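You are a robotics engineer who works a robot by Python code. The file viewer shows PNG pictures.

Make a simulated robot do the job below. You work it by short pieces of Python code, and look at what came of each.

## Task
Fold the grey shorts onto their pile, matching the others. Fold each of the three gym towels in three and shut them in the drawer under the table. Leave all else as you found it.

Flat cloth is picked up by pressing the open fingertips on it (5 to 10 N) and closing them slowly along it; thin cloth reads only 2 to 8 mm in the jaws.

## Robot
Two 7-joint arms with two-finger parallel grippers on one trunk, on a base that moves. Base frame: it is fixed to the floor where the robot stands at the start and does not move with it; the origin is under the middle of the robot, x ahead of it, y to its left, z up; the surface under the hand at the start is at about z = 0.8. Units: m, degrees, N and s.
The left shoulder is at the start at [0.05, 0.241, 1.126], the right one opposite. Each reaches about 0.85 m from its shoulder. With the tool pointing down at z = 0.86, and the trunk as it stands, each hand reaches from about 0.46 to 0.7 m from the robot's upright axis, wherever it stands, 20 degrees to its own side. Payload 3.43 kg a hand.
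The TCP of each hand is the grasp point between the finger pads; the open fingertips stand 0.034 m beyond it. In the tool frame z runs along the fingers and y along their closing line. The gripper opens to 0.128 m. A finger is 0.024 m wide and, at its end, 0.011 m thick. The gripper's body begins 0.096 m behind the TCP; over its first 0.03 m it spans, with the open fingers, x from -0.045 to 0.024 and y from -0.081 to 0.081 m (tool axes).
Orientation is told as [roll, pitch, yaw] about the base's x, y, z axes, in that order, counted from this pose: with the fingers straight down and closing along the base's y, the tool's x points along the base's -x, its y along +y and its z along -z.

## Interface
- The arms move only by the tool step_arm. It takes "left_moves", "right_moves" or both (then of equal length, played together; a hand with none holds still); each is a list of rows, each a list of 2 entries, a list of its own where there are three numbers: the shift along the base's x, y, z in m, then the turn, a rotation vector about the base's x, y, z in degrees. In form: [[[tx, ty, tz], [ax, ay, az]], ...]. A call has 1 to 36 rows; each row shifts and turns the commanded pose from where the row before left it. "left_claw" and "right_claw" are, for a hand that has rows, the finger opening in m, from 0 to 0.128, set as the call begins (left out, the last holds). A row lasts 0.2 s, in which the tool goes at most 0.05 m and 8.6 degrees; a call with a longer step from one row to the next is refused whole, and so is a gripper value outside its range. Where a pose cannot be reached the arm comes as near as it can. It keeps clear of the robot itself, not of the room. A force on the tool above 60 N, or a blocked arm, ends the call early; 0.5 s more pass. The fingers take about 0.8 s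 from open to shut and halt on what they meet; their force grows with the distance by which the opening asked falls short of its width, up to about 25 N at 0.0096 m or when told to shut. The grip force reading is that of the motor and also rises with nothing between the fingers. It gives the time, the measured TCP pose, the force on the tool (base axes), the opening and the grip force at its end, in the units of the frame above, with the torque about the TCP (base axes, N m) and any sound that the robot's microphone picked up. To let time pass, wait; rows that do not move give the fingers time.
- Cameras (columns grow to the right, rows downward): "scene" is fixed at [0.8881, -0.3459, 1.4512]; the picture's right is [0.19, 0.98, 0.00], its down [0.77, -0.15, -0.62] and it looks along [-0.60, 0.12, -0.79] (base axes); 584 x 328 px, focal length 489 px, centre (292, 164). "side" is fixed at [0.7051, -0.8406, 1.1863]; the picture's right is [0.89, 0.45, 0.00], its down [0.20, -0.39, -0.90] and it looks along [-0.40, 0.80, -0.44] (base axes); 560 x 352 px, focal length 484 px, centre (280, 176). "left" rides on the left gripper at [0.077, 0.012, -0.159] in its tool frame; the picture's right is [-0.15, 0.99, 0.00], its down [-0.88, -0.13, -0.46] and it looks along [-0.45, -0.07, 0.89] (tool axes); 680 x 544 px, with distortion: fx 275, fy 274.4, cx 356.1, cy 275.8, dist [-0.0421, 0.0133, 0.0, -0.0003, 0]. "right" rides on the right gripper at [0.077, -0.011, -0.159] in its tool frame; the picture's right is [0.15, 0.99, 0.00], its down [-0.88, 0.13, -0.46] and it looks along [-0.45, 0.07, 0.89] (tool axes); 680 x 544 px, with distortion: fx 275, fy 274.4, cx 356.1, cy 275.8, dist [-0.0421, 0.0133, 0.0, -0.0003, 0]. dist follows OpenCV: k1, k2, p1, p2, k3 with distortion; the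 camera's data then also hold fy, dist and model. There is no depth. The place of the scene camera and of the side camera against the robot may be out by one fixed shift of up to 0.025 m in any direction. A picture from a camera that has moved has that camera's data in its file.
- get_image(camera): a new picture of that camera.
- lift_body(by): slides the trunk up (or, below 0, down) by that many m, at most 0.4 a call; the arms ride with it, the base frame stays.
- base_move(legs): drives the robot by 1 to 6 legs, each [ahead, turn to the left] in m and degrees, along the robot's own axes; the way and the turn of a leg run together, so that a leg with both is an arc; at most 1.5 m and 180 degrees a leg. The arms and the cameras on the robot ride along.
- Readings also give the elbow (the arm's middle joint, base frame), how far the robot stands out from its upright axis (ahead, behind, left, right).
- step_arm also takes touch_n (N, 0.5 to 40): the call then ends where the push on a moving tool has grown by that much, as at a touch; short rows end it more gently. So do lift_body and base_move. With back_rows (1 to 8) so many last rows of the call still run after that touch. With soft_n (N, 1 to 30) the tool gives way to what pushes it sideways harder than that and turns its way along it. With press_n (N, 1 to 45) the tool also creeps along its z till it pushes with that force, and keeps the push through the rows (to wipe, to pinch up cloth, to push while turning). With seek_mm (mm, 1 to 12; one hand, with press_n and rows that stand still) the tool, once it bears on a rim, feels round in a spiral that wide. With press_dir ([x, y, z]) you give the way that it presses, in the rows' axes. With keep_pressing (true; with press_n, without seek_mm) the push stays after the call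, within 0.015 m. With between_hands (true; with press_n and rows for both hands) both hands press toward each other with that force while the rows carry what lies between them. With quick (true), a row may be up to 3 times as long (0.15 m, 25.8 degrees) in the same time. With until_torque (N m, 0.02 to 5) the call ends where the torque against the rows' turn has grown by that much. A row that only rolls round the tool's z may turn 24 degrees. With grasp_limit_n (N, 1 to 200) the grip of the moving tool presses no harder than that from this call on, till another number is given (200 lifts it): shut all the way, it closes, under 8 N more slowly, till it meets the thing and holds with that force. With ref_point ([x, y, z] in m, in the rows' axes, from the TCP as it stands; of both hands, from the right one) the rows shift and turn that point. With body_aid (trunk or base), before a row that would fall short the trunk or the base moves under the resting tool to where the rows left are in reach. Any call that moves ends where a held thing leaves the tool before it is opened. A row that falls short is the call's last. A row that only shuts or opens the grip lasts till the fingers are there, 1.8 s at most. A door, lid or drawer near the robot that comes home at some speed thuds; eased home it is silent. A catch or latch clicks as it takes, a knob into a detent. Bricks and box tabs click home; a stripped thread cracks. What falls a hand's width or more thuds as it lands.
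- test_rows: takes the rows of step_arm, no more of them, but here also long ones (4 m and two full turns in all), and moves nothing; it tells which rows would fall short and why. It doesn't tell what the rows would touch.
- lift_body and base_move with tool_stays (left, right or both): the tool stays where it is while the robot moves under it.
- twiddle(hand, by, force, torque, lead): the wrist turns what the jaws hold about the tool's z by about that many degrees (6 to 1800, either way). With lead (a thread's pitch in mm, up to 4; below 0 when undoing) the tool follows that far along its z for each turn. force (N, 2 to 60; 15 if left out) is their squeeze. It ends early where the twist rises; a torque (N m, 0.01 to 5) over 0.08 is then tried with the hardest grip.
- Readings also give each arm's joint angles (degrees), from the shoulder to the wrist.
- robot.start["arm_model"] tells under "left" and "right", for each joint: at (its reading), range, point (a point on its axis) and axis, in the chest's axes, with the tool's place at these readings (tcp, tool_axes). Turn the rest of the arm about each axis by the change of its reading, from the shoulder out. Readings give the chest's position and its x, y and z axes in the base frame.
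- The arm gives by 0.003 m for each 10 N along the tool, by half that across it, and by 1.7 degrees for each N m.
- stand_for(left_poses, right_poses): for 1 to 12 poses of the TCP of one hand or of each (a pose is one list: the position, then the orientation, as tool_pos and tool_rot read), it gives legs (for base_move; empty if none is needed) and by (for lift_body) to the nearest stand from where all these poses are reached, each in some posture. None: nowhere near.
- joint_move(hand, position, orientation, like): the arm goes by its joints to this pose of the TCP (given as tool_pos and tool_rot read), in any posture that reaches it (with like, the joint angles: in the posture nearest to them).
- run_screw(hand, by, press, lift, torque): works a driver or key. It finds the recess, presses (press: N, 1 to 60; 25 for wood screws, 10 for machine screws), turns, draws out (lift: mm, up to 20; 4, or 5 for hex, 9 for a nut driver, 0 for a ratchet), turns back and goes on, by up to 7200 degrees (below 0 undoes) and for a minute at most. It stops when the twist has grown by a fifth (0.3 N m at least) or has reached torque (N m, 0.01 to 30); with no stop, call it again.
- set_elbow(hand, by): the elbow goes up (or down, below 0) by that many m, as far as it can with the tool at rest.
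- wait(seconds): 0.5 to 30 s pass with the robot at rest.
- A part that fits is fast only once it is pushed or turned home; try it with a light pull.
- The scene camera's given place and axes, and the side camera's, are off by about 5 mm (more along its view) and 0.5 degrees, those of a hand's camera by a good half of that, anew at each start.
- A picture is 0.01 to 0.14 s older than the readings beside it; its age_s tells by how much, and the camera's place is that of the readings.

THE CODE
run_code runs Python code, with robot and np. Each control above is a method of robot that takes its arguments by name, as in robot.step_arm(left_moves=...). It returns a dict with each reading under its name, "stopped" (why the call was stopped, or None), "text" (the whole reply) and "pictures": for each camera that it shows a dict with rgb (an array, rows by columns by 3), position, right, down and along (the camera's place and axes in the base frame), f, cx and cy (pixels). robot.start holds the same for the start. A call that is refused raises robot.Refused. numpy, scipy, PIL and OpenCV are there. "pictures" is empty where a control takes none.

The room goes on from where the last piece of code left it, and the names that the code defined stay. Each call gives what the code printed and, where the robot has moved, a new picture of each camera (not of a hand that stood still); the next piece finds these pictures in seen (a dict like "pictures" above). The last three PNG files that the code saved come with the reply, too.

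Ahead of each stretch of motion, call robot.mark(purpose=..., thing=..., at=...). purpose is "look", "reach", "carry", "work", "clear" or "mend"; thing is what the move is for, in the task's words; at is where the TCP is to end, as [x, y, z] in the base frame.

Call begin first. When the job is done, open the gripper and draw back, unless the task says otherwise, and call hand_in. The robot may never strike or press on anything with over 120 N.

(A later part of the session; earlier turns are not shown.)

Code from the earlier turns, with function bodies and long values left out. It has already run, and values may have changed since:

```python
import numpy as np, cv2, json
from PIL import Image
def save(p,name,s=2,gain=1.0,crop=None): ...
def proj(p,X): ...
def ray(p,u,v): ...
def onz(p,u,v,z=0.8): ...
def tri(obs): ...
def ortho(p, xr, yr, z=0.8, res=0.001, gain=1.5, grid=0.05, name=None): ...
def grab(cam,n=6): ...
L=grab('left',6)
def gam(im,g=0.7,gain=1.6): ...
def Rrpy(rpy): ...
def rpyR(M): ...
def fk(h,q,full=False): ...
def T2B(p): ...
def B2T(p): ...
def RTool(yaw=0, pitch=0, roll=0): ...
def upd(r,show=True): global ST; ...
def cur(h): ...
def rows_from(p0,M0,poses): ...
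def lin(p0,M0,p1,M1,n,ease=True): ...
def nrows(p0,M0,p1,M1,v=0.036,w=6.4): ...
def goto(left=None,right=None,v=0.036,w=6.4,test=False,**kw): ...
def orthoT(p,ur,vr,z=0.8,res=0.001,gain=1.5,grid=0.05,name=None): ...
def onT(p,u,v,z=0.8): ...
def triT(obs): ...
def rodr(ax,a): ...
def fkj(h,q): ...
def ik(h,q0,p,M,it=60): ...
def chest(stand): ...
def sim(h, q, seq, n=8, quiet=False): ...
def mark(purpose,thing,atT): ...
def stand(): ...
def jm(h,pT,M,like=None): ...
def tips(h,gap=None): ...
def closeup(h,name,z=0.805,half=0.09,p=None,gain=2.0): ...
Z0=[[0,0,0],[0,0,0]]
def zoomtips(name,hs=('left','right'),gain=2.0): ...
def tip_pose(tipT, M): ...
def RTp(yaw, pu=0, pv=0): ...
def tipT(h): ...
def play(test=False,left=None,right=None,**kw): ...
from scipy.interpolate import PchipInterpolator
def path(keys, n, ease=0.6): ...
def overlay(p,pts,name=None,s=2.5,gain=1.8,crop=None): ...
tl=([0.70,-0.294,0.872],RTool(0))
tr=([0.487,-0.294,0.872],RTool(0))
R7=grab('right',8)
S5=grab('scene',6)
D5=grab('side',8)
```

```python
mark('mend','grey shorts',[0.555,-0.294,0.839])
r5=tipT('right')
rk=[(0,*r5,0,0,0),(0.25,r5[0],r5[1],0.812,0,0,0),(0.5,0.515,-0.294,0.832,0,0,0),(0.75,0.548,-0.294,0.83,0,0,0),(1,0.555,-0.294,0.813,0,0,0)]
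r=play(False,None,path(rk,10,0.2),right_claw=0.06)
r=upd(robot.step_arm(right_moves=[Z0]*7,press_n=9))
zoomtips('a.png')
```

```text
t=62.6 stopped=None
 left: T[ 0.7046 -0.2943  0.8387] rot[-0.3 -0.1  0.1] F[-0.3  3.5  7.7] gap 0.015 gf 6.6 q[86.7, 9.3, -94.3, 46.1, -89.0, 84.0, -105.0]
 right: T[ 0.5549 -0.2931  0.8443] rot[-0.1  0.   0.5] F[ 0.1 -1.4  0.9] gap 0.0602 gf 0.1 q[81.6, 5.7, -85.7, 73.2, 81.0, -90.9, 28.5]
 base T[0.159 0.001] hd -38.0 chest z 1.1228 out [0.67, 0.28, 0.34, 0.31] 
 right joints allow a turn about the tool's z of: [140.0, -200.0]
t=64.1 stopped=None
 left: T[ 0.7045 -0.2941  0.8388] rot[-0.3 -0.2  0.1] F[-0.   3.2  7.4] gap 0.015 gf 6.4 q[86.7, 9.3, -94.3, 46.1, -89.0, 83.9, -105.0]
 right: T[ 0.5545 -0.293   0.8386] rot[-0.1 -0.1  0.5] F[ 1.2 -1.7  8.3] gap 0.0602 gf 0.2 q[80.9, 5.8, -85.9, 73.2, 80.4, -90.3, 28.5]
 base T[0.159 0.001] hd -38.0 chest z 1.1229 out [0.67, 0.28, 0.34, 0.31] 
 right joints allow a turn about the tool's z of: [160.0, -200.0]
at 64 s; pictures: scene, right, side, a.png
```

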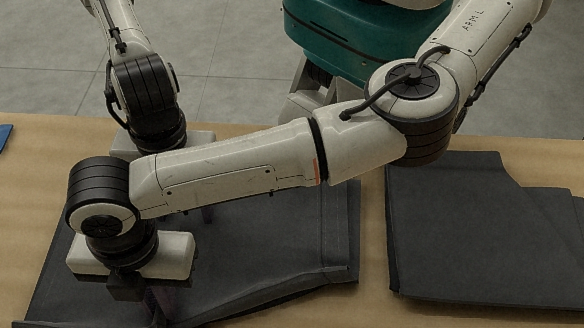

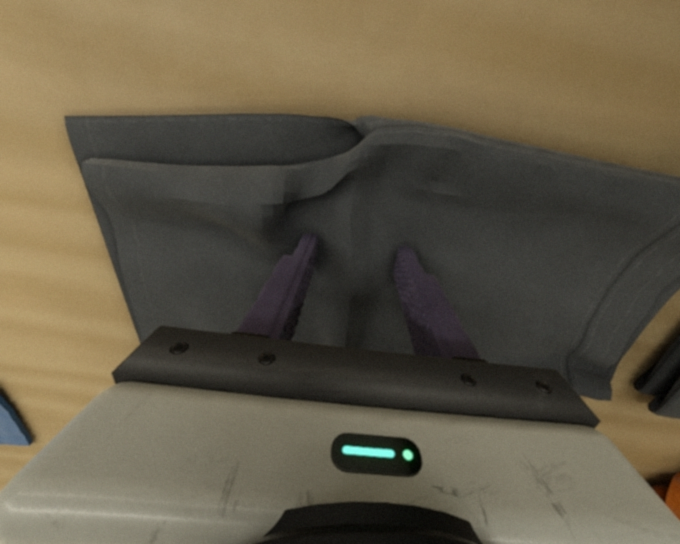

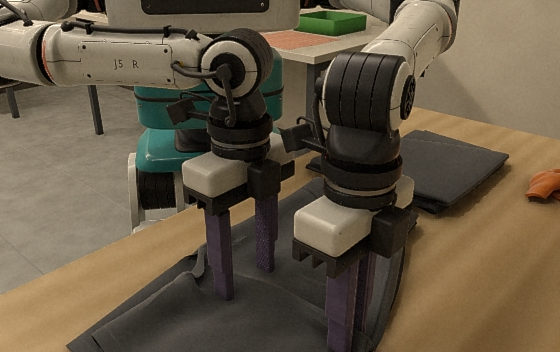

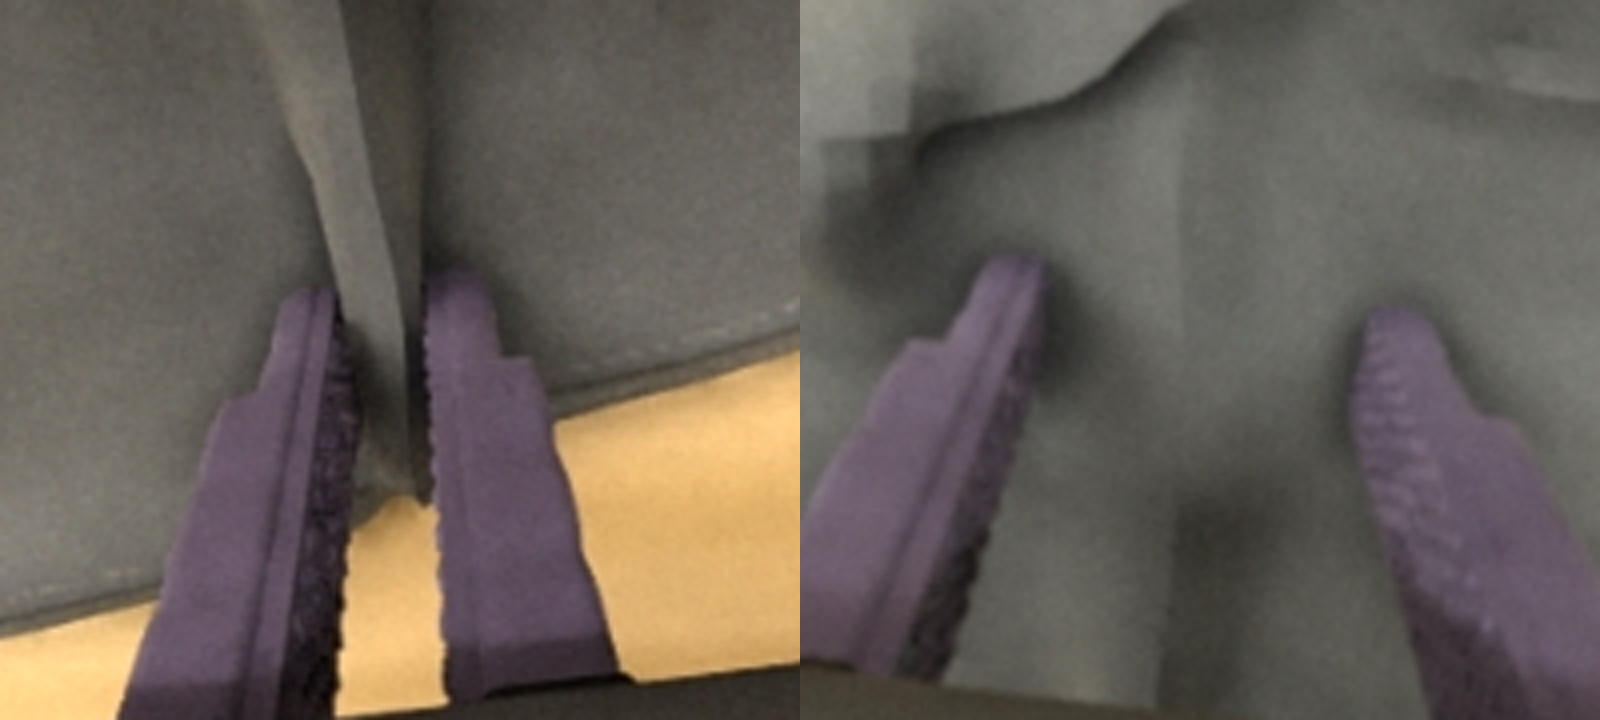

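```python
r=upd(robot.step_arm(right_moves=[Z0]*6,press_n=9,right_claw=0,grasp_limit_n=7.9))
zoomtips('a.png')
```

```text
t=70.2 stopped=None
 left: T[ 0.7047 -0.294   0.8388] rot[-0.3  0.1  0.1] F[-0.7  3.   6.9] gap 0.0146 gf 6.9 q[86.7, 9.2, -94.3, 45.6, -88.8, 84.1, -105.4]
 right: T[ 0.5553 -0.292   0.839 ] rot[0.1 0.  0.4] F[0.5 0.7 8.7] gap 0.0163 gf 6.3 q[80.7, 5.5, -85.6, 72.9, 80.4, -90.6, 28.4]
 base T[0.159 0.001] hd -38.0 chest z 1.1228 out [0.67, 0.28, 0.34, 0.31] 
 right joints allow a turn about the tool's z of: [160.0, -200.0]
at 70 s; pictures: scene, right, side, a.png
```

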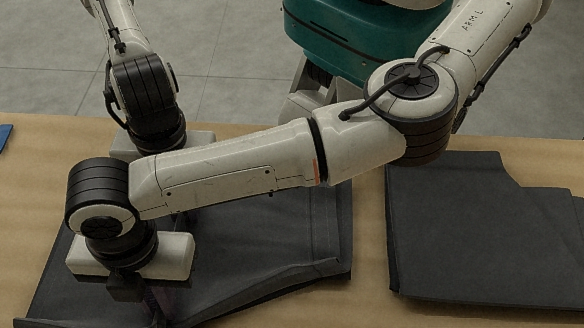

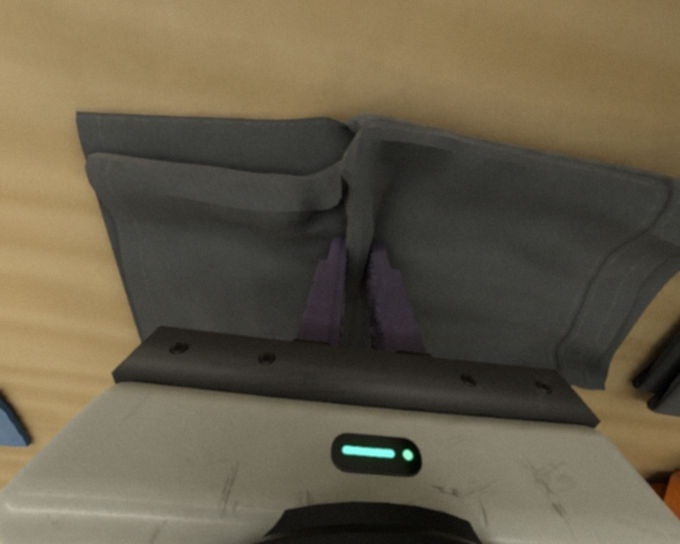

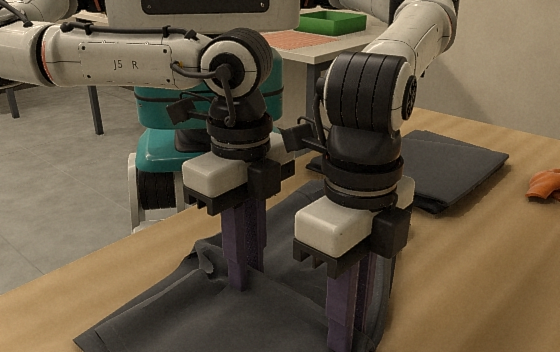

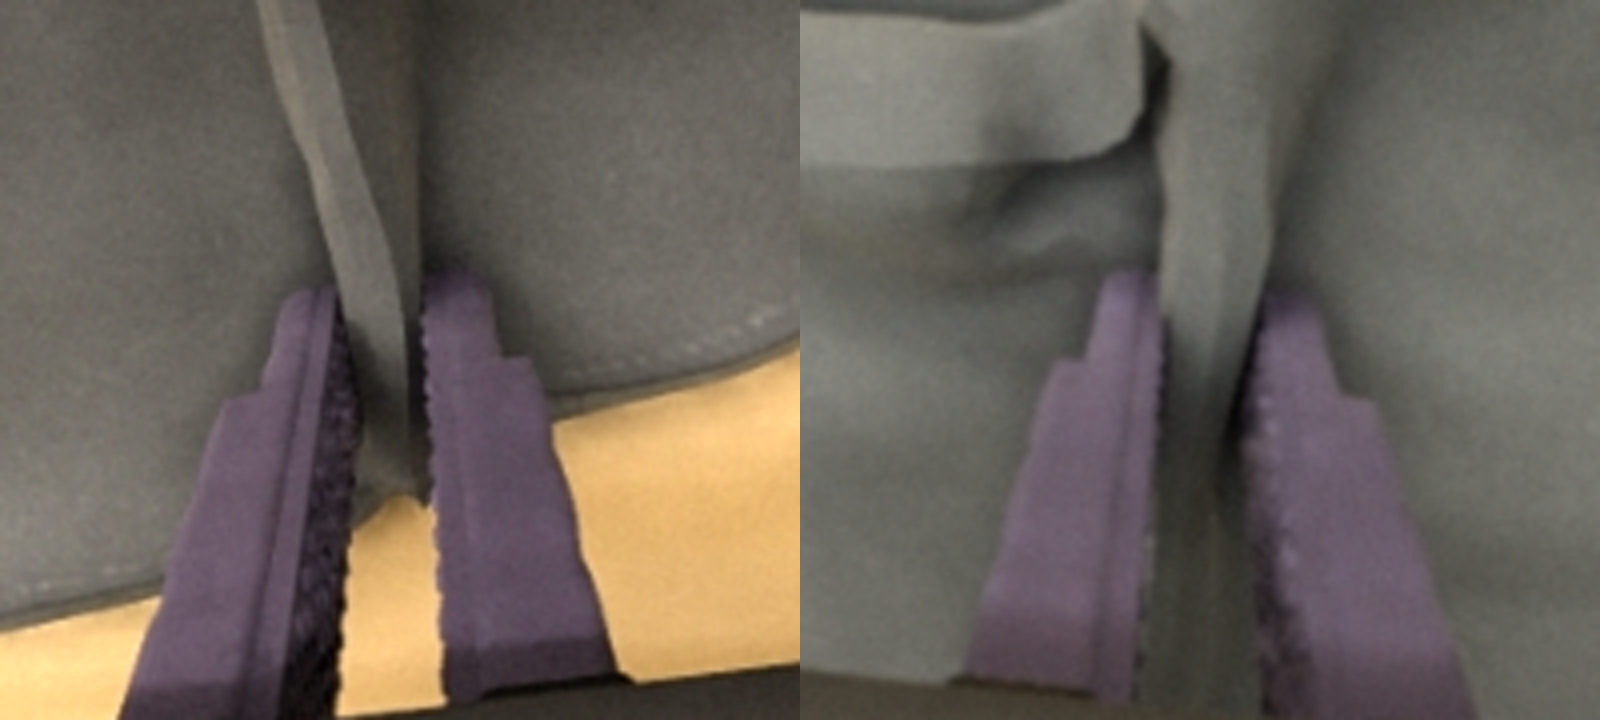

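```python
mark('work','grey shorts',[0.555,-0.29,0.94])
r=upd(robot.step_arm(left_moves=[Z0]*3,right_moves=[Z0]*3,left_claw=0,right_claw=0,grasp_limit_n=200),show=False)
r=upd(robot.lift_body(by=0.10))
```

```text
t=73.2 stopped=None
 left: T[ 0.7054 -0.2946  0.9334] rot[-0.1  0.2 -0. ] F[-1.   2.5 -0.7] gap 0.0118 gf 24.2 q[86.2, 8.9, -94.3, 45.0, -89.0, 83.9, -105.7]
 right: T[ 0.5556 -0.294   0.9336] rot[0.1 0.2 0.1] F[ 0.4  0.4 -1. ] gap 0.0101 gf 18.8 q[80.2, 5.6, -85.7, 72.7, 79.8, -90.4, 28.5]
 base T[0.159 0.001] hd -38.0 chest z 1.2235 out [0.67, 0.28, 0.33, 0.31]
at 73 s; pictures: scene, right, left, side
```

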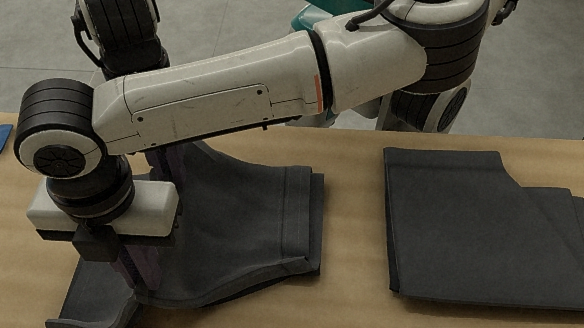

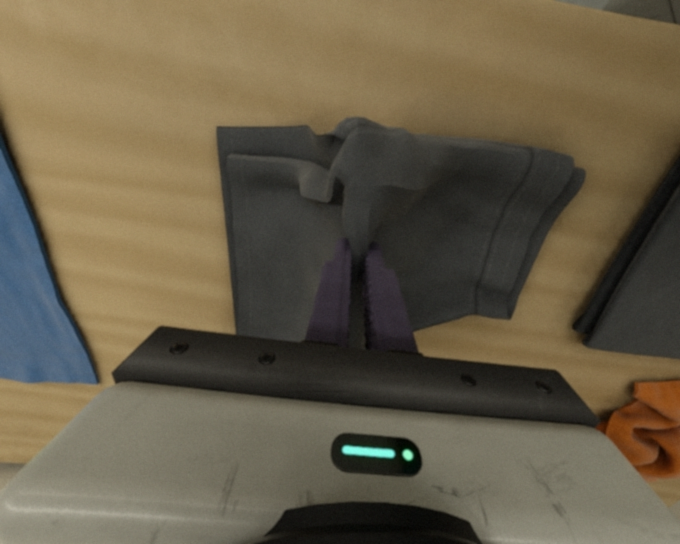

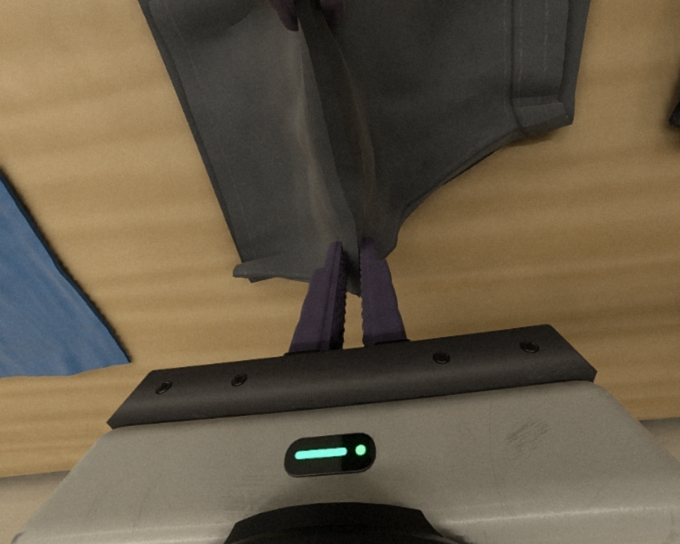

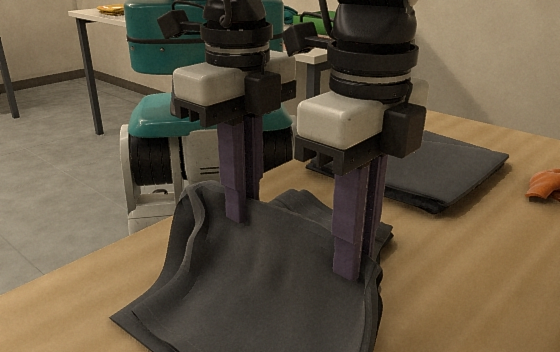

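```python
def pair_path(keys,n,sep,ease=0.5,yaw_off=0):
    # keys: (s, mid u,v,z, ang, pu, pv); the left tip lies at +sep/2 along direction ang (table frame); tool yaw = ang+yaw_off
    k=np.array(keys,float); f=PchipInterpolator(k[:,0],k[:,1:]); Lp=[];Rp=[]
    for i in range(1,n+1):
        s=i/n; s=(1-ease)*s+ease*(0.5-0.5*np.cos(np.pi*s)); x=f(k[0,0]+s*(k[-1,0]-k[0,0]))
        d=np.array([np.cos(np.radians(x[3])),np.sin(np.radians(x[3])),0])*sep/2; M=RTp(x[3]+yaw_off,x[4],x[5])
        Lp.append(tip_pose(x[:3]+d,M)); Rp.append(tip_pose(x[:3]-d,M))
    return Lp,Rp
def safe(left=None,right=None,**kw):
    a={}
    for h,ps in (('left',left),('right',right)):
        if ps is not None: a[h+'_moves']=rows_from(*cur(h),ps)
    t=robot.test_rows(**a)['text']
    if 'every row is in reach' not in t:
        print('NOT RUN:',t); return None
    return upd(robot.step_arm(**a,**kw))
m=(tipT('left')+tipT('right'))/2; print(m)
Lp,Rp=pair_path([(0,*m,0,0,0),(0.5,0.61,-0.29,1.08,0,0,0),(0.7,0.57,-0.24,1.125,12,0,0),(1,0.50,-0.11,1.13,37,0,0)],22,0.15)
mark('carry','grey shorts',[0.65,0.118,0.87])
r=safe(Lp,Rp)
```

```text
[ 0.63042198 -0.29431879  0.89950026]
t=78.3 stopped=None
 left: T[ 0.5595 -0.0649  1.165 ] rot[ 0.  -0.1 37. ] F[ 0.2  1.5 -0.7] gap 0.011 gf 22.3 q[117.7, 50.1, -86.9, 116.7, -62.7, 103.1, -34.6]
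 right: T[ 0.4394 -0.1551  1.1644] rot[-0.  -0.1 37.2] F[ 0.7  0.4 -0.9] gap 0.0097 gf 17.5 q[110.9, 3.3, -77.2, 97.0, 112.7, -100.4, 22.9]
 base T[0.159 0.001] hd -38.0 chest z 1.2236 out [0.42, 0.28, 0.53, 0.3] 
 left joints allow a turn about the tool's z of: [140.0, -230.0] | right joints allow a turn about the tool's z of: [180.0, -200.0]
at 78 s; pictures: scene, right, left, side
```

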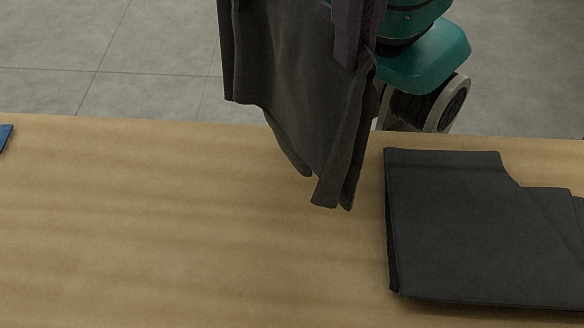

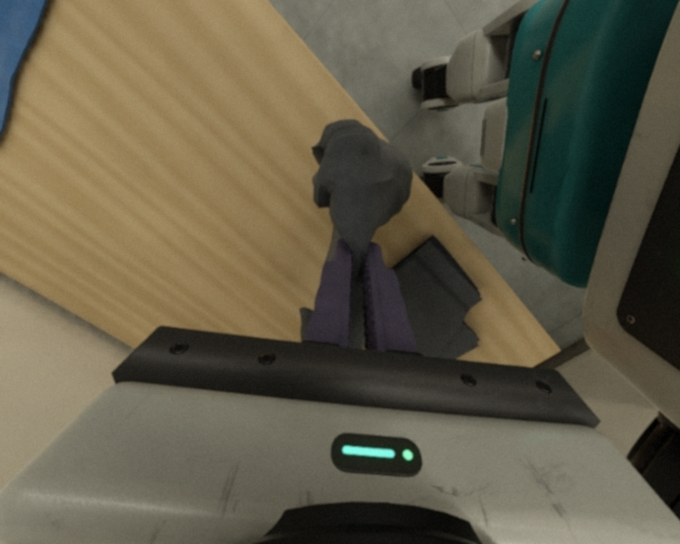

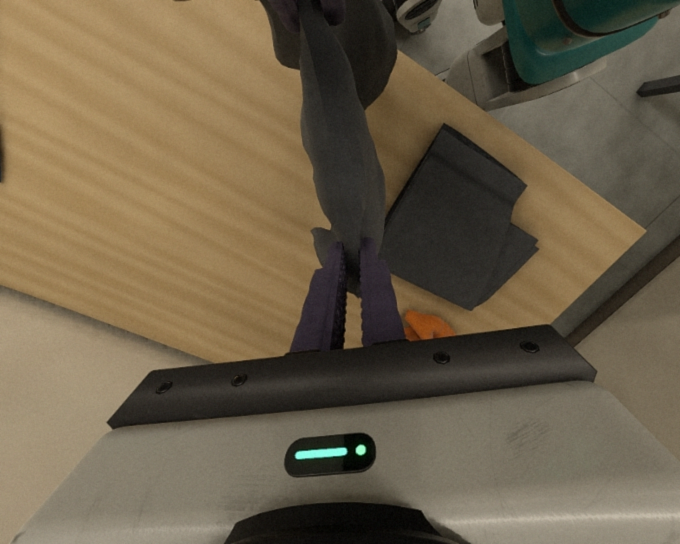

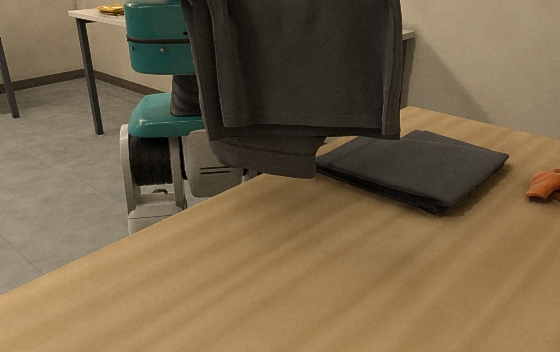

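```python
print('wall foot',onT(L,678,243,0.0),onT(L,619,333,0.0),'table leg foot',onT(L,457,178,0.0))
L8=grab('left',4);S6=grab('scene',6);D6=grab('side',6)
print('wall foot',onT(L8,675,247,0.0),onT(L8,560,328,0.0),'other table leg',onT(L8,640,93,0.0),'corner',onT(L8,646,231,0.8))
print('waist end',triT([(S6,337,210),(D6,312,179)]))
print('hem outer',triT([(S6,346,68),(D6,385,139)]))
save(D6,'a.png',5,2.0,crop=(160,0,430,190));save(S6,'b.png',4,2.2,crop=(200,0,420,220))
```

```text
wall foot [0.5651 1.5867 0.    ] [1.1075 1.6039 0.    ] table leg foot [0.404  0.4512 0.    ]
wall foot [0.1273 1.627  0.    ] [0.8059 1.4956 0.    ] other table leg [-0.222   0.8474  0.    ] corner [0.3553 0.4952 0.8   ]
waist end (array([ 0.5072, -0.0746,  0.8305]), [array([ -5.8, -21.5]), array([17.6, 12.7])])
hem outer (array([ 0.5401, -0.0696,  0.9986]), [array([-2.5, 64.2]), array([-28.7, -48. ])])
at 81 s; pictures: a.png, b.png
```

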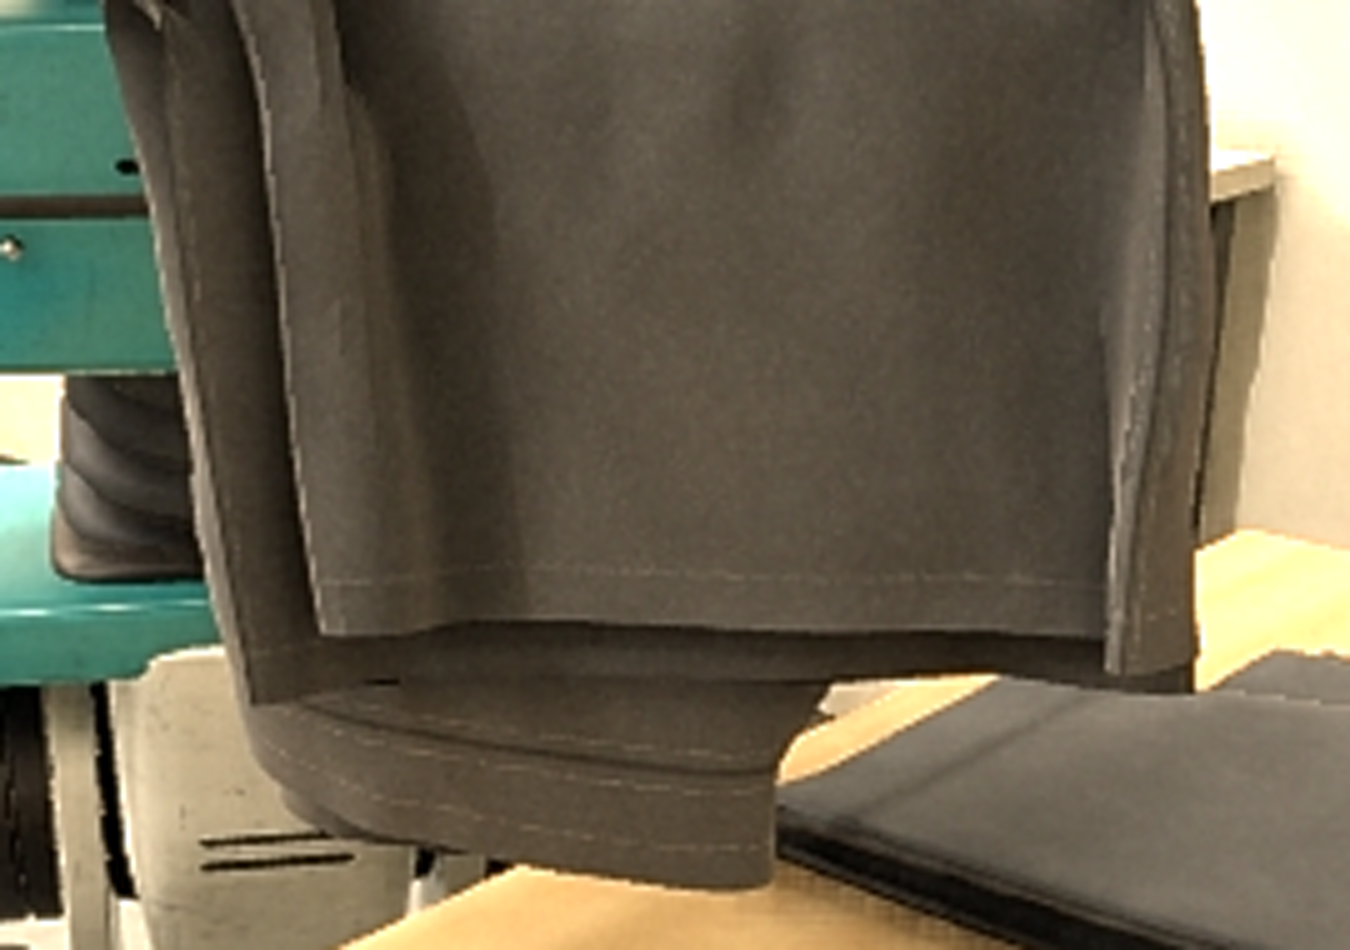

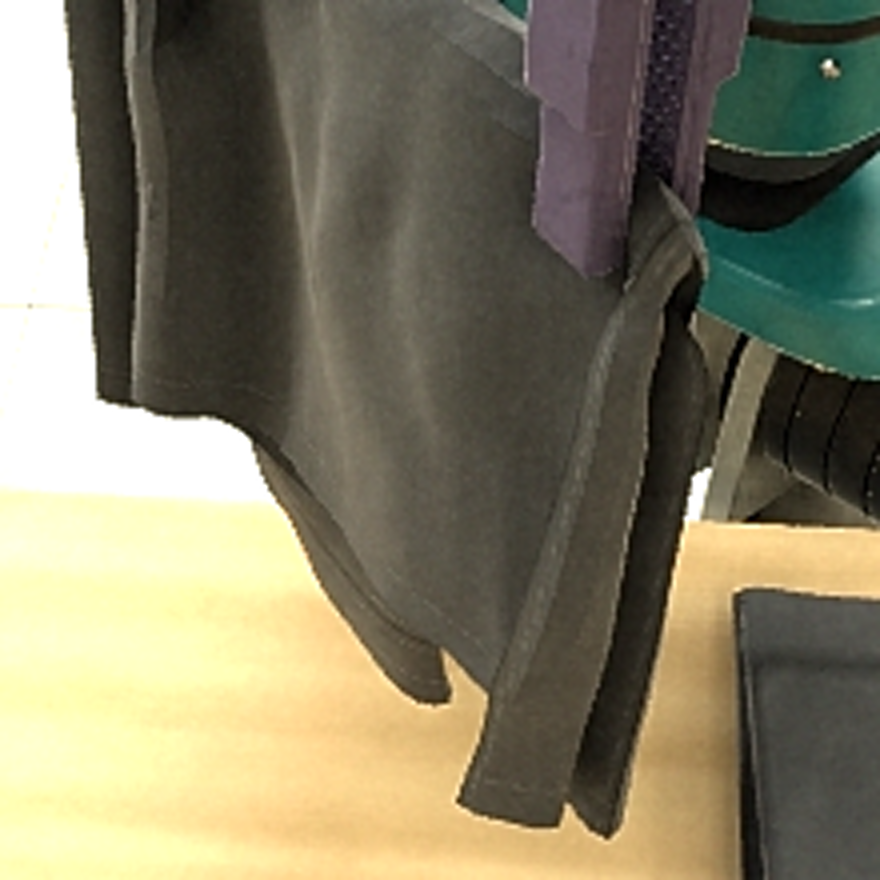

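```python
r=upd(robot.base_move(legs=[[0,53]]))
S7=grab('scene',6);D7=grab('side',6);L9=grab('left',4);R9=grab('right',4)
save(D7,'a.png',5,2.0,crop=(260,0,530,220));save(S7,'b.png',4,2.2,crop=(340,0,584,240))
```

```text
t=84.1 stopped=None
 left: T[0.4481 0.2824 1.1643] rot[ 0.   0.  90.8] F[-1.9  0.7 -0.5] gap 0.0082 gf 14.8 q[117.6, 50.0, -87.0, 116.6, -62.8, 103.1, -34.3]
 right: T[0.4488 0.1325 1.1643] rot[ 0.   0.  90.2] F[ 0.4  1.1 -2. ] gap 0.0072 gf 21.9 q[110.8, 3.3, -77.2, 96.9, 112.7, -100.5, 23.1]
 base T[ 0.159 -0.005] hd 15.4 chest z 1.2236 out [0.42, 0.28, 0.53, 0.3]
at 86 s; pictures: scene, right, left, side, a.png, b.png
```

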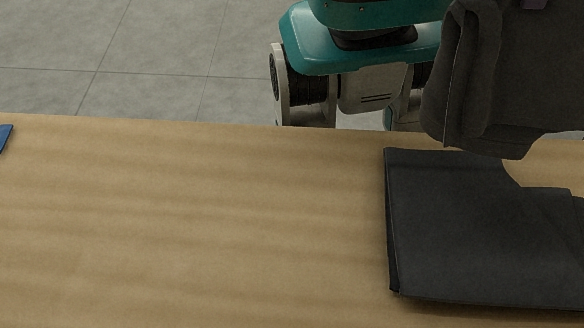

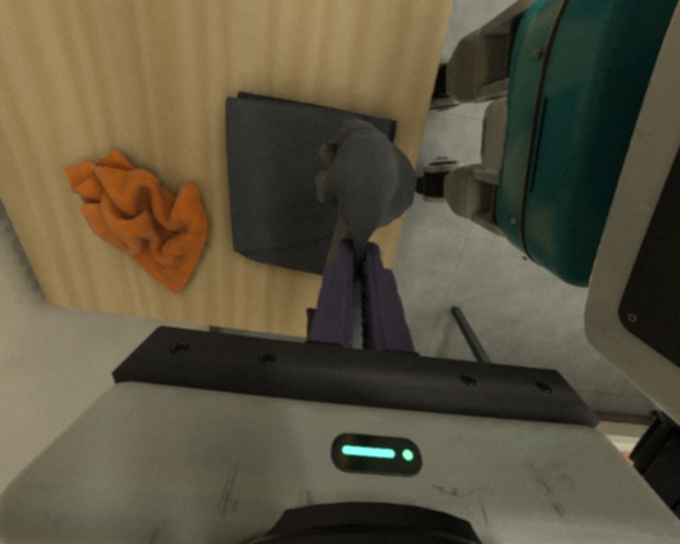

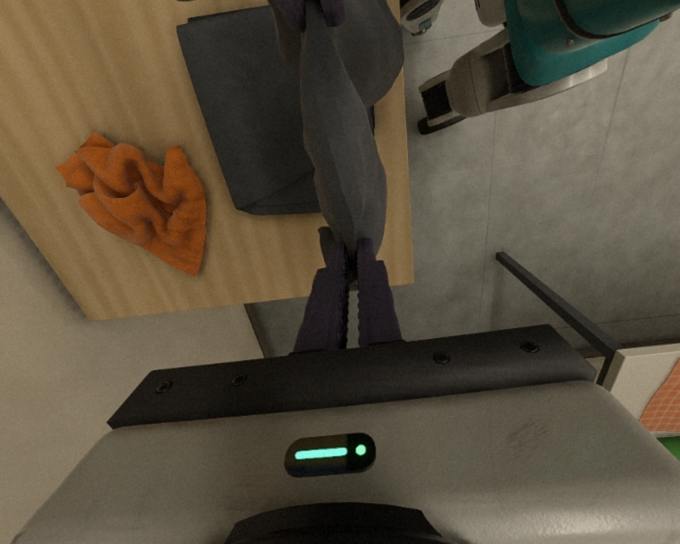

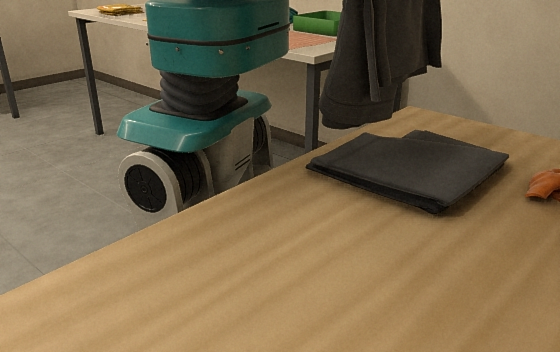

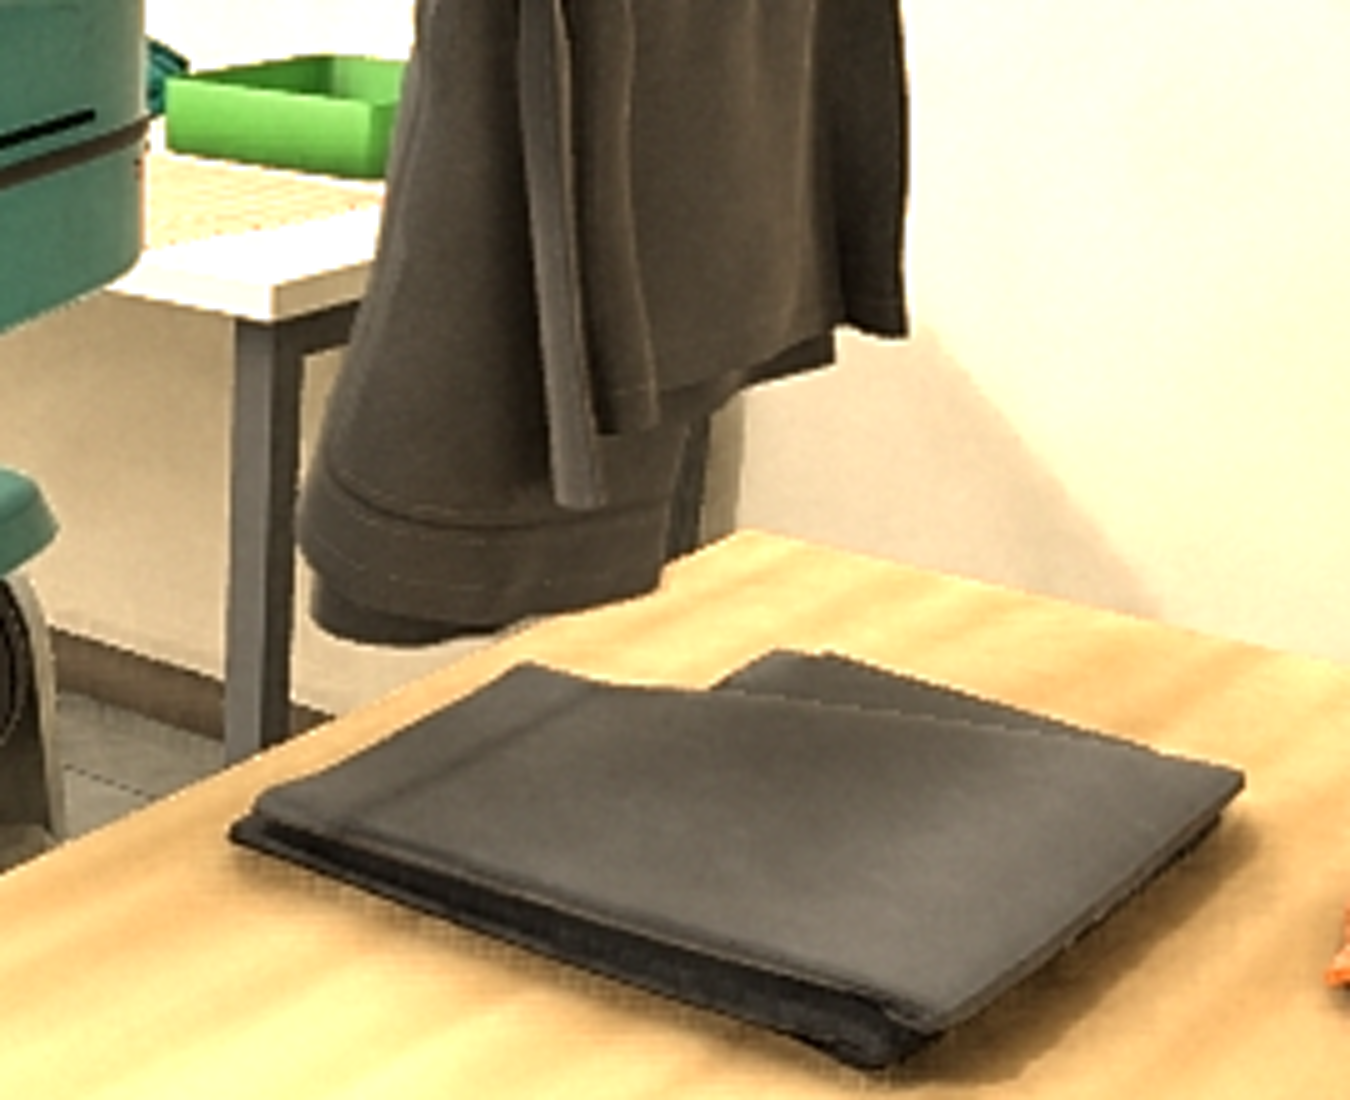

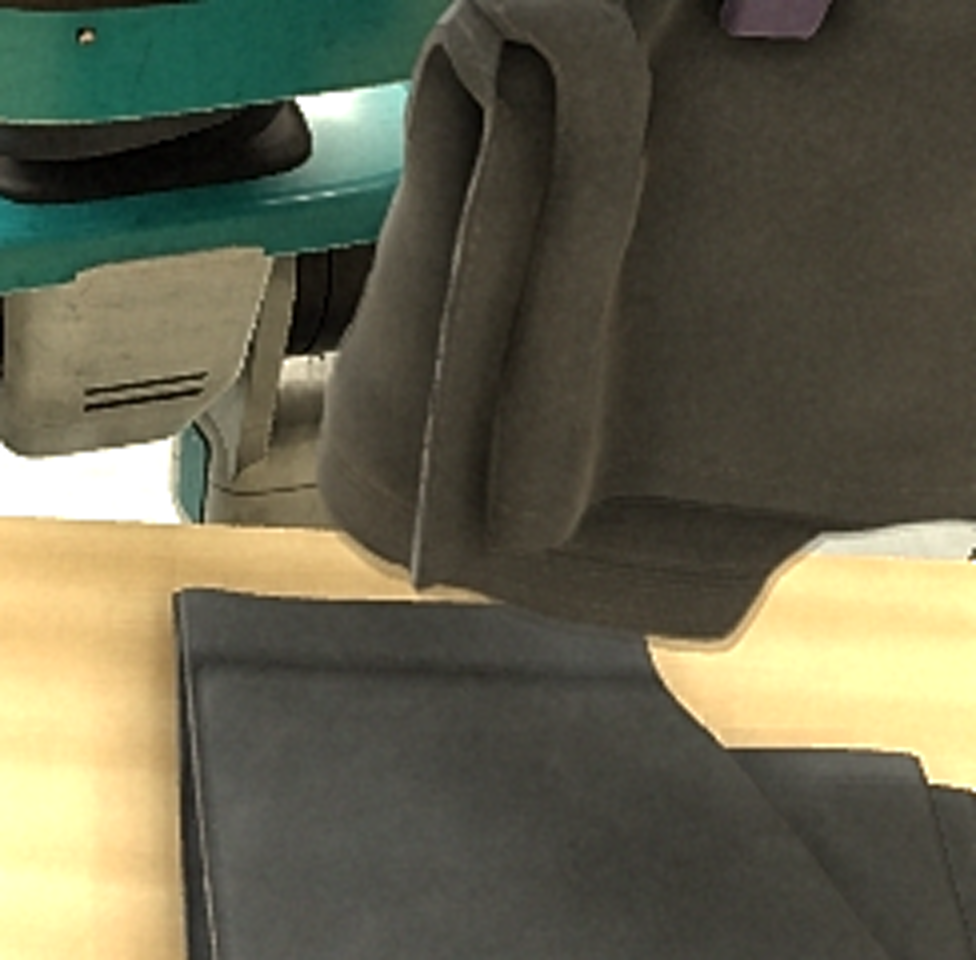

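```python
print('pile far seam corner',onT(R9,226,98,0.825),onT(L9,177,26,0.825),'far outer',onT(R9,234,250,0.825),onT(L9,236,208,0.825),'near seam',onT(R9,396,121,0.81))
print('table corner',onT(L9,414,283),onT(L9,88,319))
m=(tipT('left')+tipT('right'))/2; print(m)
VM=0.19
k1=[(0,*m,90.5,0,0),(0.3,0.408,VM,1.095,90,0,0),(0.45,0.42,VM,1.055,90,0,0),(0.65,0.457,VM,1.005,90,0,0),(1,0.53,VM,0.938,90,-4,0)]
Lp,Rp=pair_path(k1,16,0.15,ease=0.3)
L2p,R2p=pair_path([(0,0.53,VM,0.938,90,-4,0),(0.6,0.605,VM,0.875,90,-8,0),(1,0.648,VM,0.845,90,-10,0)],10,0.15)
play(True,Lp+L2p,Rp+R2p)
```

```text
pile far seam corner [0.6694 0.031  0.825 ] [0.6708 0.029  0.825 ] far outer [0.6673 0.288  0.825 ] [0.6704 0.2909 0.825 ] near seam [0.3997 0.0224 0.81  ]
table corner [0.352  0.5043 0.8   ] [1.1256 0.5005 0.8   ]
[0.44844677 0.20744654 1.1303    ]
every row is in reach
at 86 s; pictures: scene, side
```

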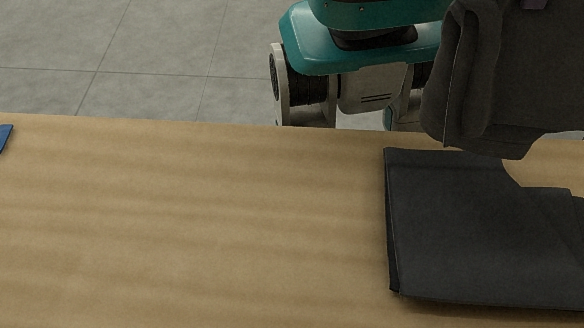

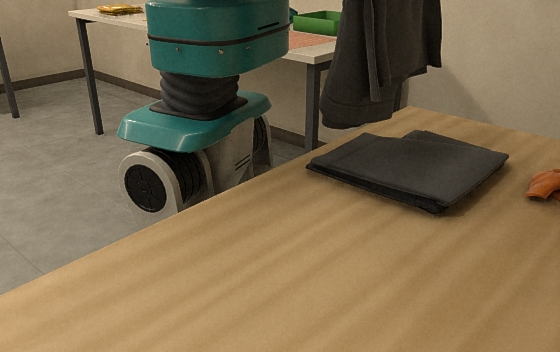

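```python
mark('carry','grey shorts',[0.66,0.115,0.875])
r=play(False,Lp,Rp)
```

```text
t=89.9 stopped=None
 left: T[0.5326 0.2647 0.9718] rot[ 3.9  0.1 90.2] F[-1.1  0.3 -0.2] gap 0.0082 gf 14.7 q[95.7, 38.2, -100.4, 104.1, -84.2, 84.7, -40.2]
 right: T[0.5329 0.115  0.9718] rot[ 4.2 -0.1 90.1] F[ 0.4  1.1 -1.1] gap 0.0072 gf 22.0 q[91.0, 11.9, -94.3, 95.9, 94.7, -85.0, 8.7]
 base T[ 0.159 -0.005] hd 15.4 chest z 1.225 out [0.51, 0.28, 0.48, 0.34] 
 left joints allow a turn about the tool's z of: [130.0, -210.0] | right joints allow a turn about the tool's z of: [160.0, -180.0]
at 90 s; pictures: scene, right, left, side
```

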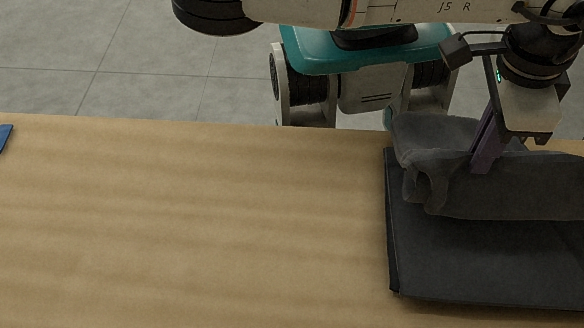

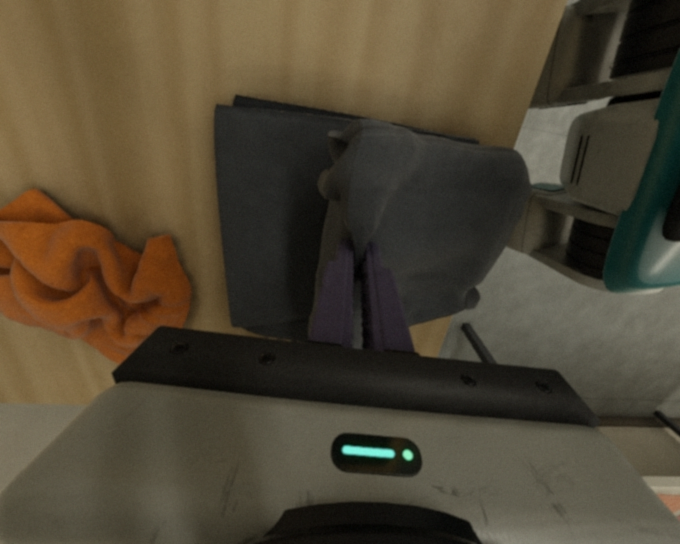

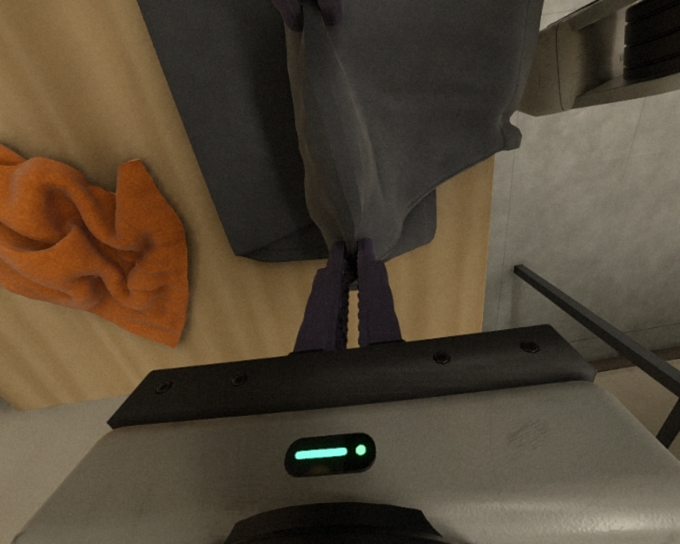

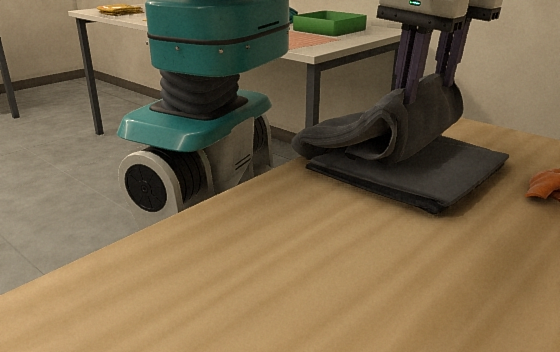

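```python
r=upd(robot.base_move(legs=[[0.07,0]],tool_stays='both'))
m=(tipT('left')+tipT('right'))/2; print(m)
L2p,R2p=pair_path([(0,*m,90,-4,0),(0.6,0.612,VM,0.888,90,-14,0),(1,0.655,VM,0.851,90,-24,0)],14,0.15)
r=safe(L2p,R2p)
```

```text
t=93.7 stopped=stopped in leg 1: the robot was blocked (the scanner: something stands in the base's way); the commanded pose is now the measured one
 left: T[0.5316 0.2648 0.9722] rot[ 3.8  0.1 90.2] F[-0.7  0.1 -0.4] gap 0.0082 gf 14.5 q[95.9, 41.7, -100.4, 114.0, -85.3, 84.3, -33.6]
 right: T[0.5321 0.1151 0.9715] rot[ 4.1 -0.1 89.9] F[ 1.8  0.8 -1.2] gap 0.0072 gf 21.6 q[91.5, 12.5, -94.9, 104.4, 94.2, -83.9, 16.7]
 base T[0.197 0.007] hd 15.3 chest z 1.2257 out [0.47, 0.28, 0.5, 0.34] 
 stops so far: 1 | stopped in leg 1: the robot was blocked (the scanner: something stands in the base's way); the commanded pose is now the measured one
[0.52952258 0.18992042 0.93793093]
t=97.0 stopped=None
 left: T[0.6683 0.2651 0.8826] rot[23.8 -0.1 90.2] F[-2.5  0.3  0. ] gap 0.008 gf 14.1 q[80.9, 2.2, -102.5, 33.4, -77.8, 98.3, -74.0]
 right: T[0.6675 0.1156 0.8827] rot[23.9  0.2 89.9] F[-0.1  0.9  1.2] gap 0.0072 gf 22.0 q[77.5, 3.3, -92.6, 47.4, 103.5, -91.5, -31.2]
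 base T[0.197 0.007] hd 15.3 chest z 1.2257 out [0.67, 0.28, 0.3, 0.3] 
 left joints allow a turn about the tool's z of: [90.0, -250.0] | right joints allow a turn about the tool's z of: [210.0, -140.0] | stops so far: 1
at 97 s; pictures: scene, right, left, side
```

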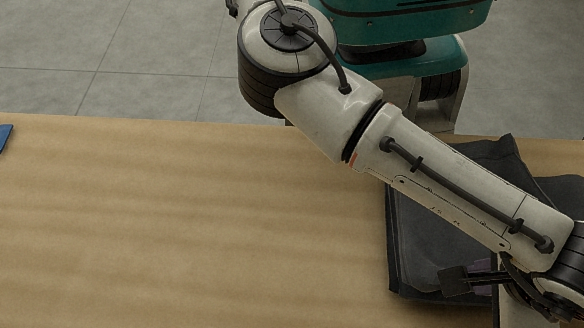

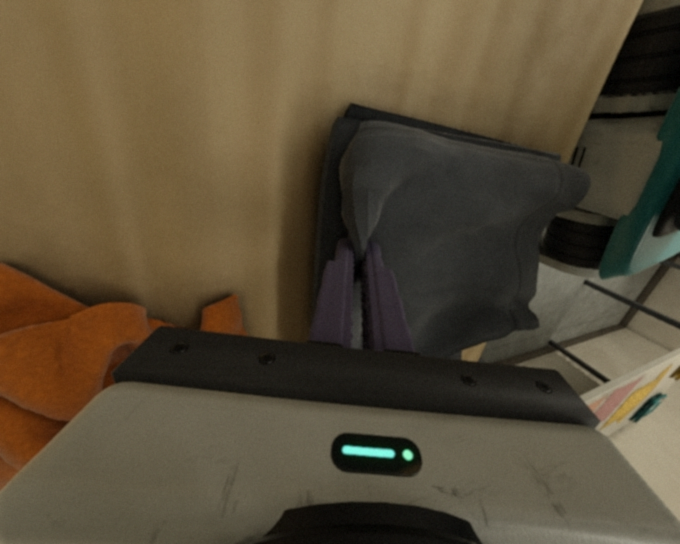

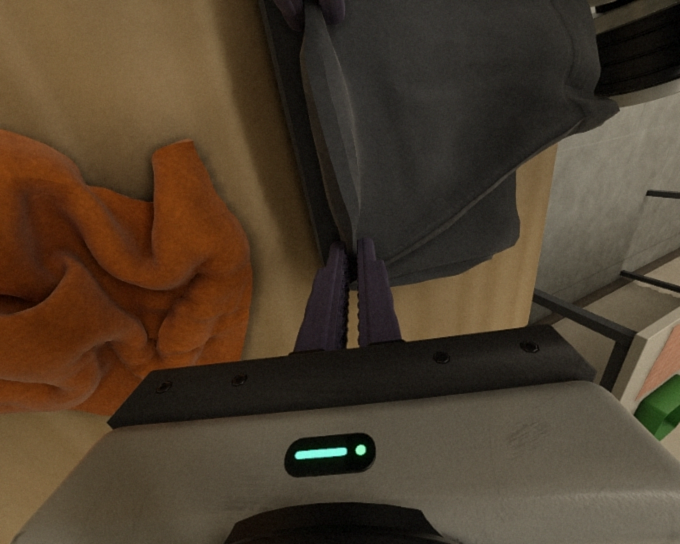

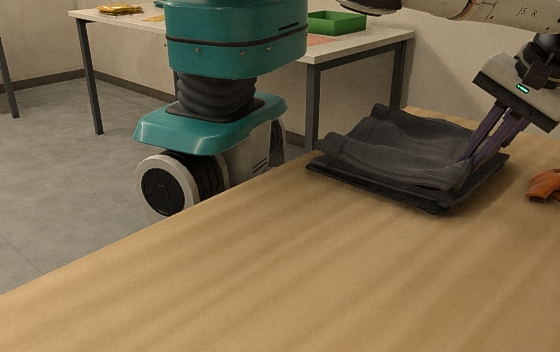

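```python
S8=grab('scene',5);D8=grab('side',6);L10=grab('left',3);R10=grab('right',4)
save(D8,'a.png',6,2.0,crop=(290,80,530,230))
orthoT(R10,(0.3,0.75),(-0.05,0.4),z=0.84,res=0.0005,name='b.png',gain=2.6)
orthoT(L10,(0.3,0.75),(-0.05,0.4),z=0.835,res=0.0005,name='c.png',gain=2.6)
print('waist outer ridge',triT([(S8,511,134),(D8,378,103),(R10,538,323),(L10,619,107)]))
print('waist seam top',triT([(D8,327,136),(R10,590,180)]))
```

```text
waist outer ridge (array([0.4288, 0.195 , 0.8909]), [array([-0.3, -1.2]), array([1.2, 2.7]), array([1.1, 0.8]), array([ 4.7, -0.4])])
waist seam top (array([0.4155, 0.0409, 0.8656]), [array([0.3, 0.9]), array([1.9, 0.5])])
at 97 s; pictures: a.png, b.png, c.png
```

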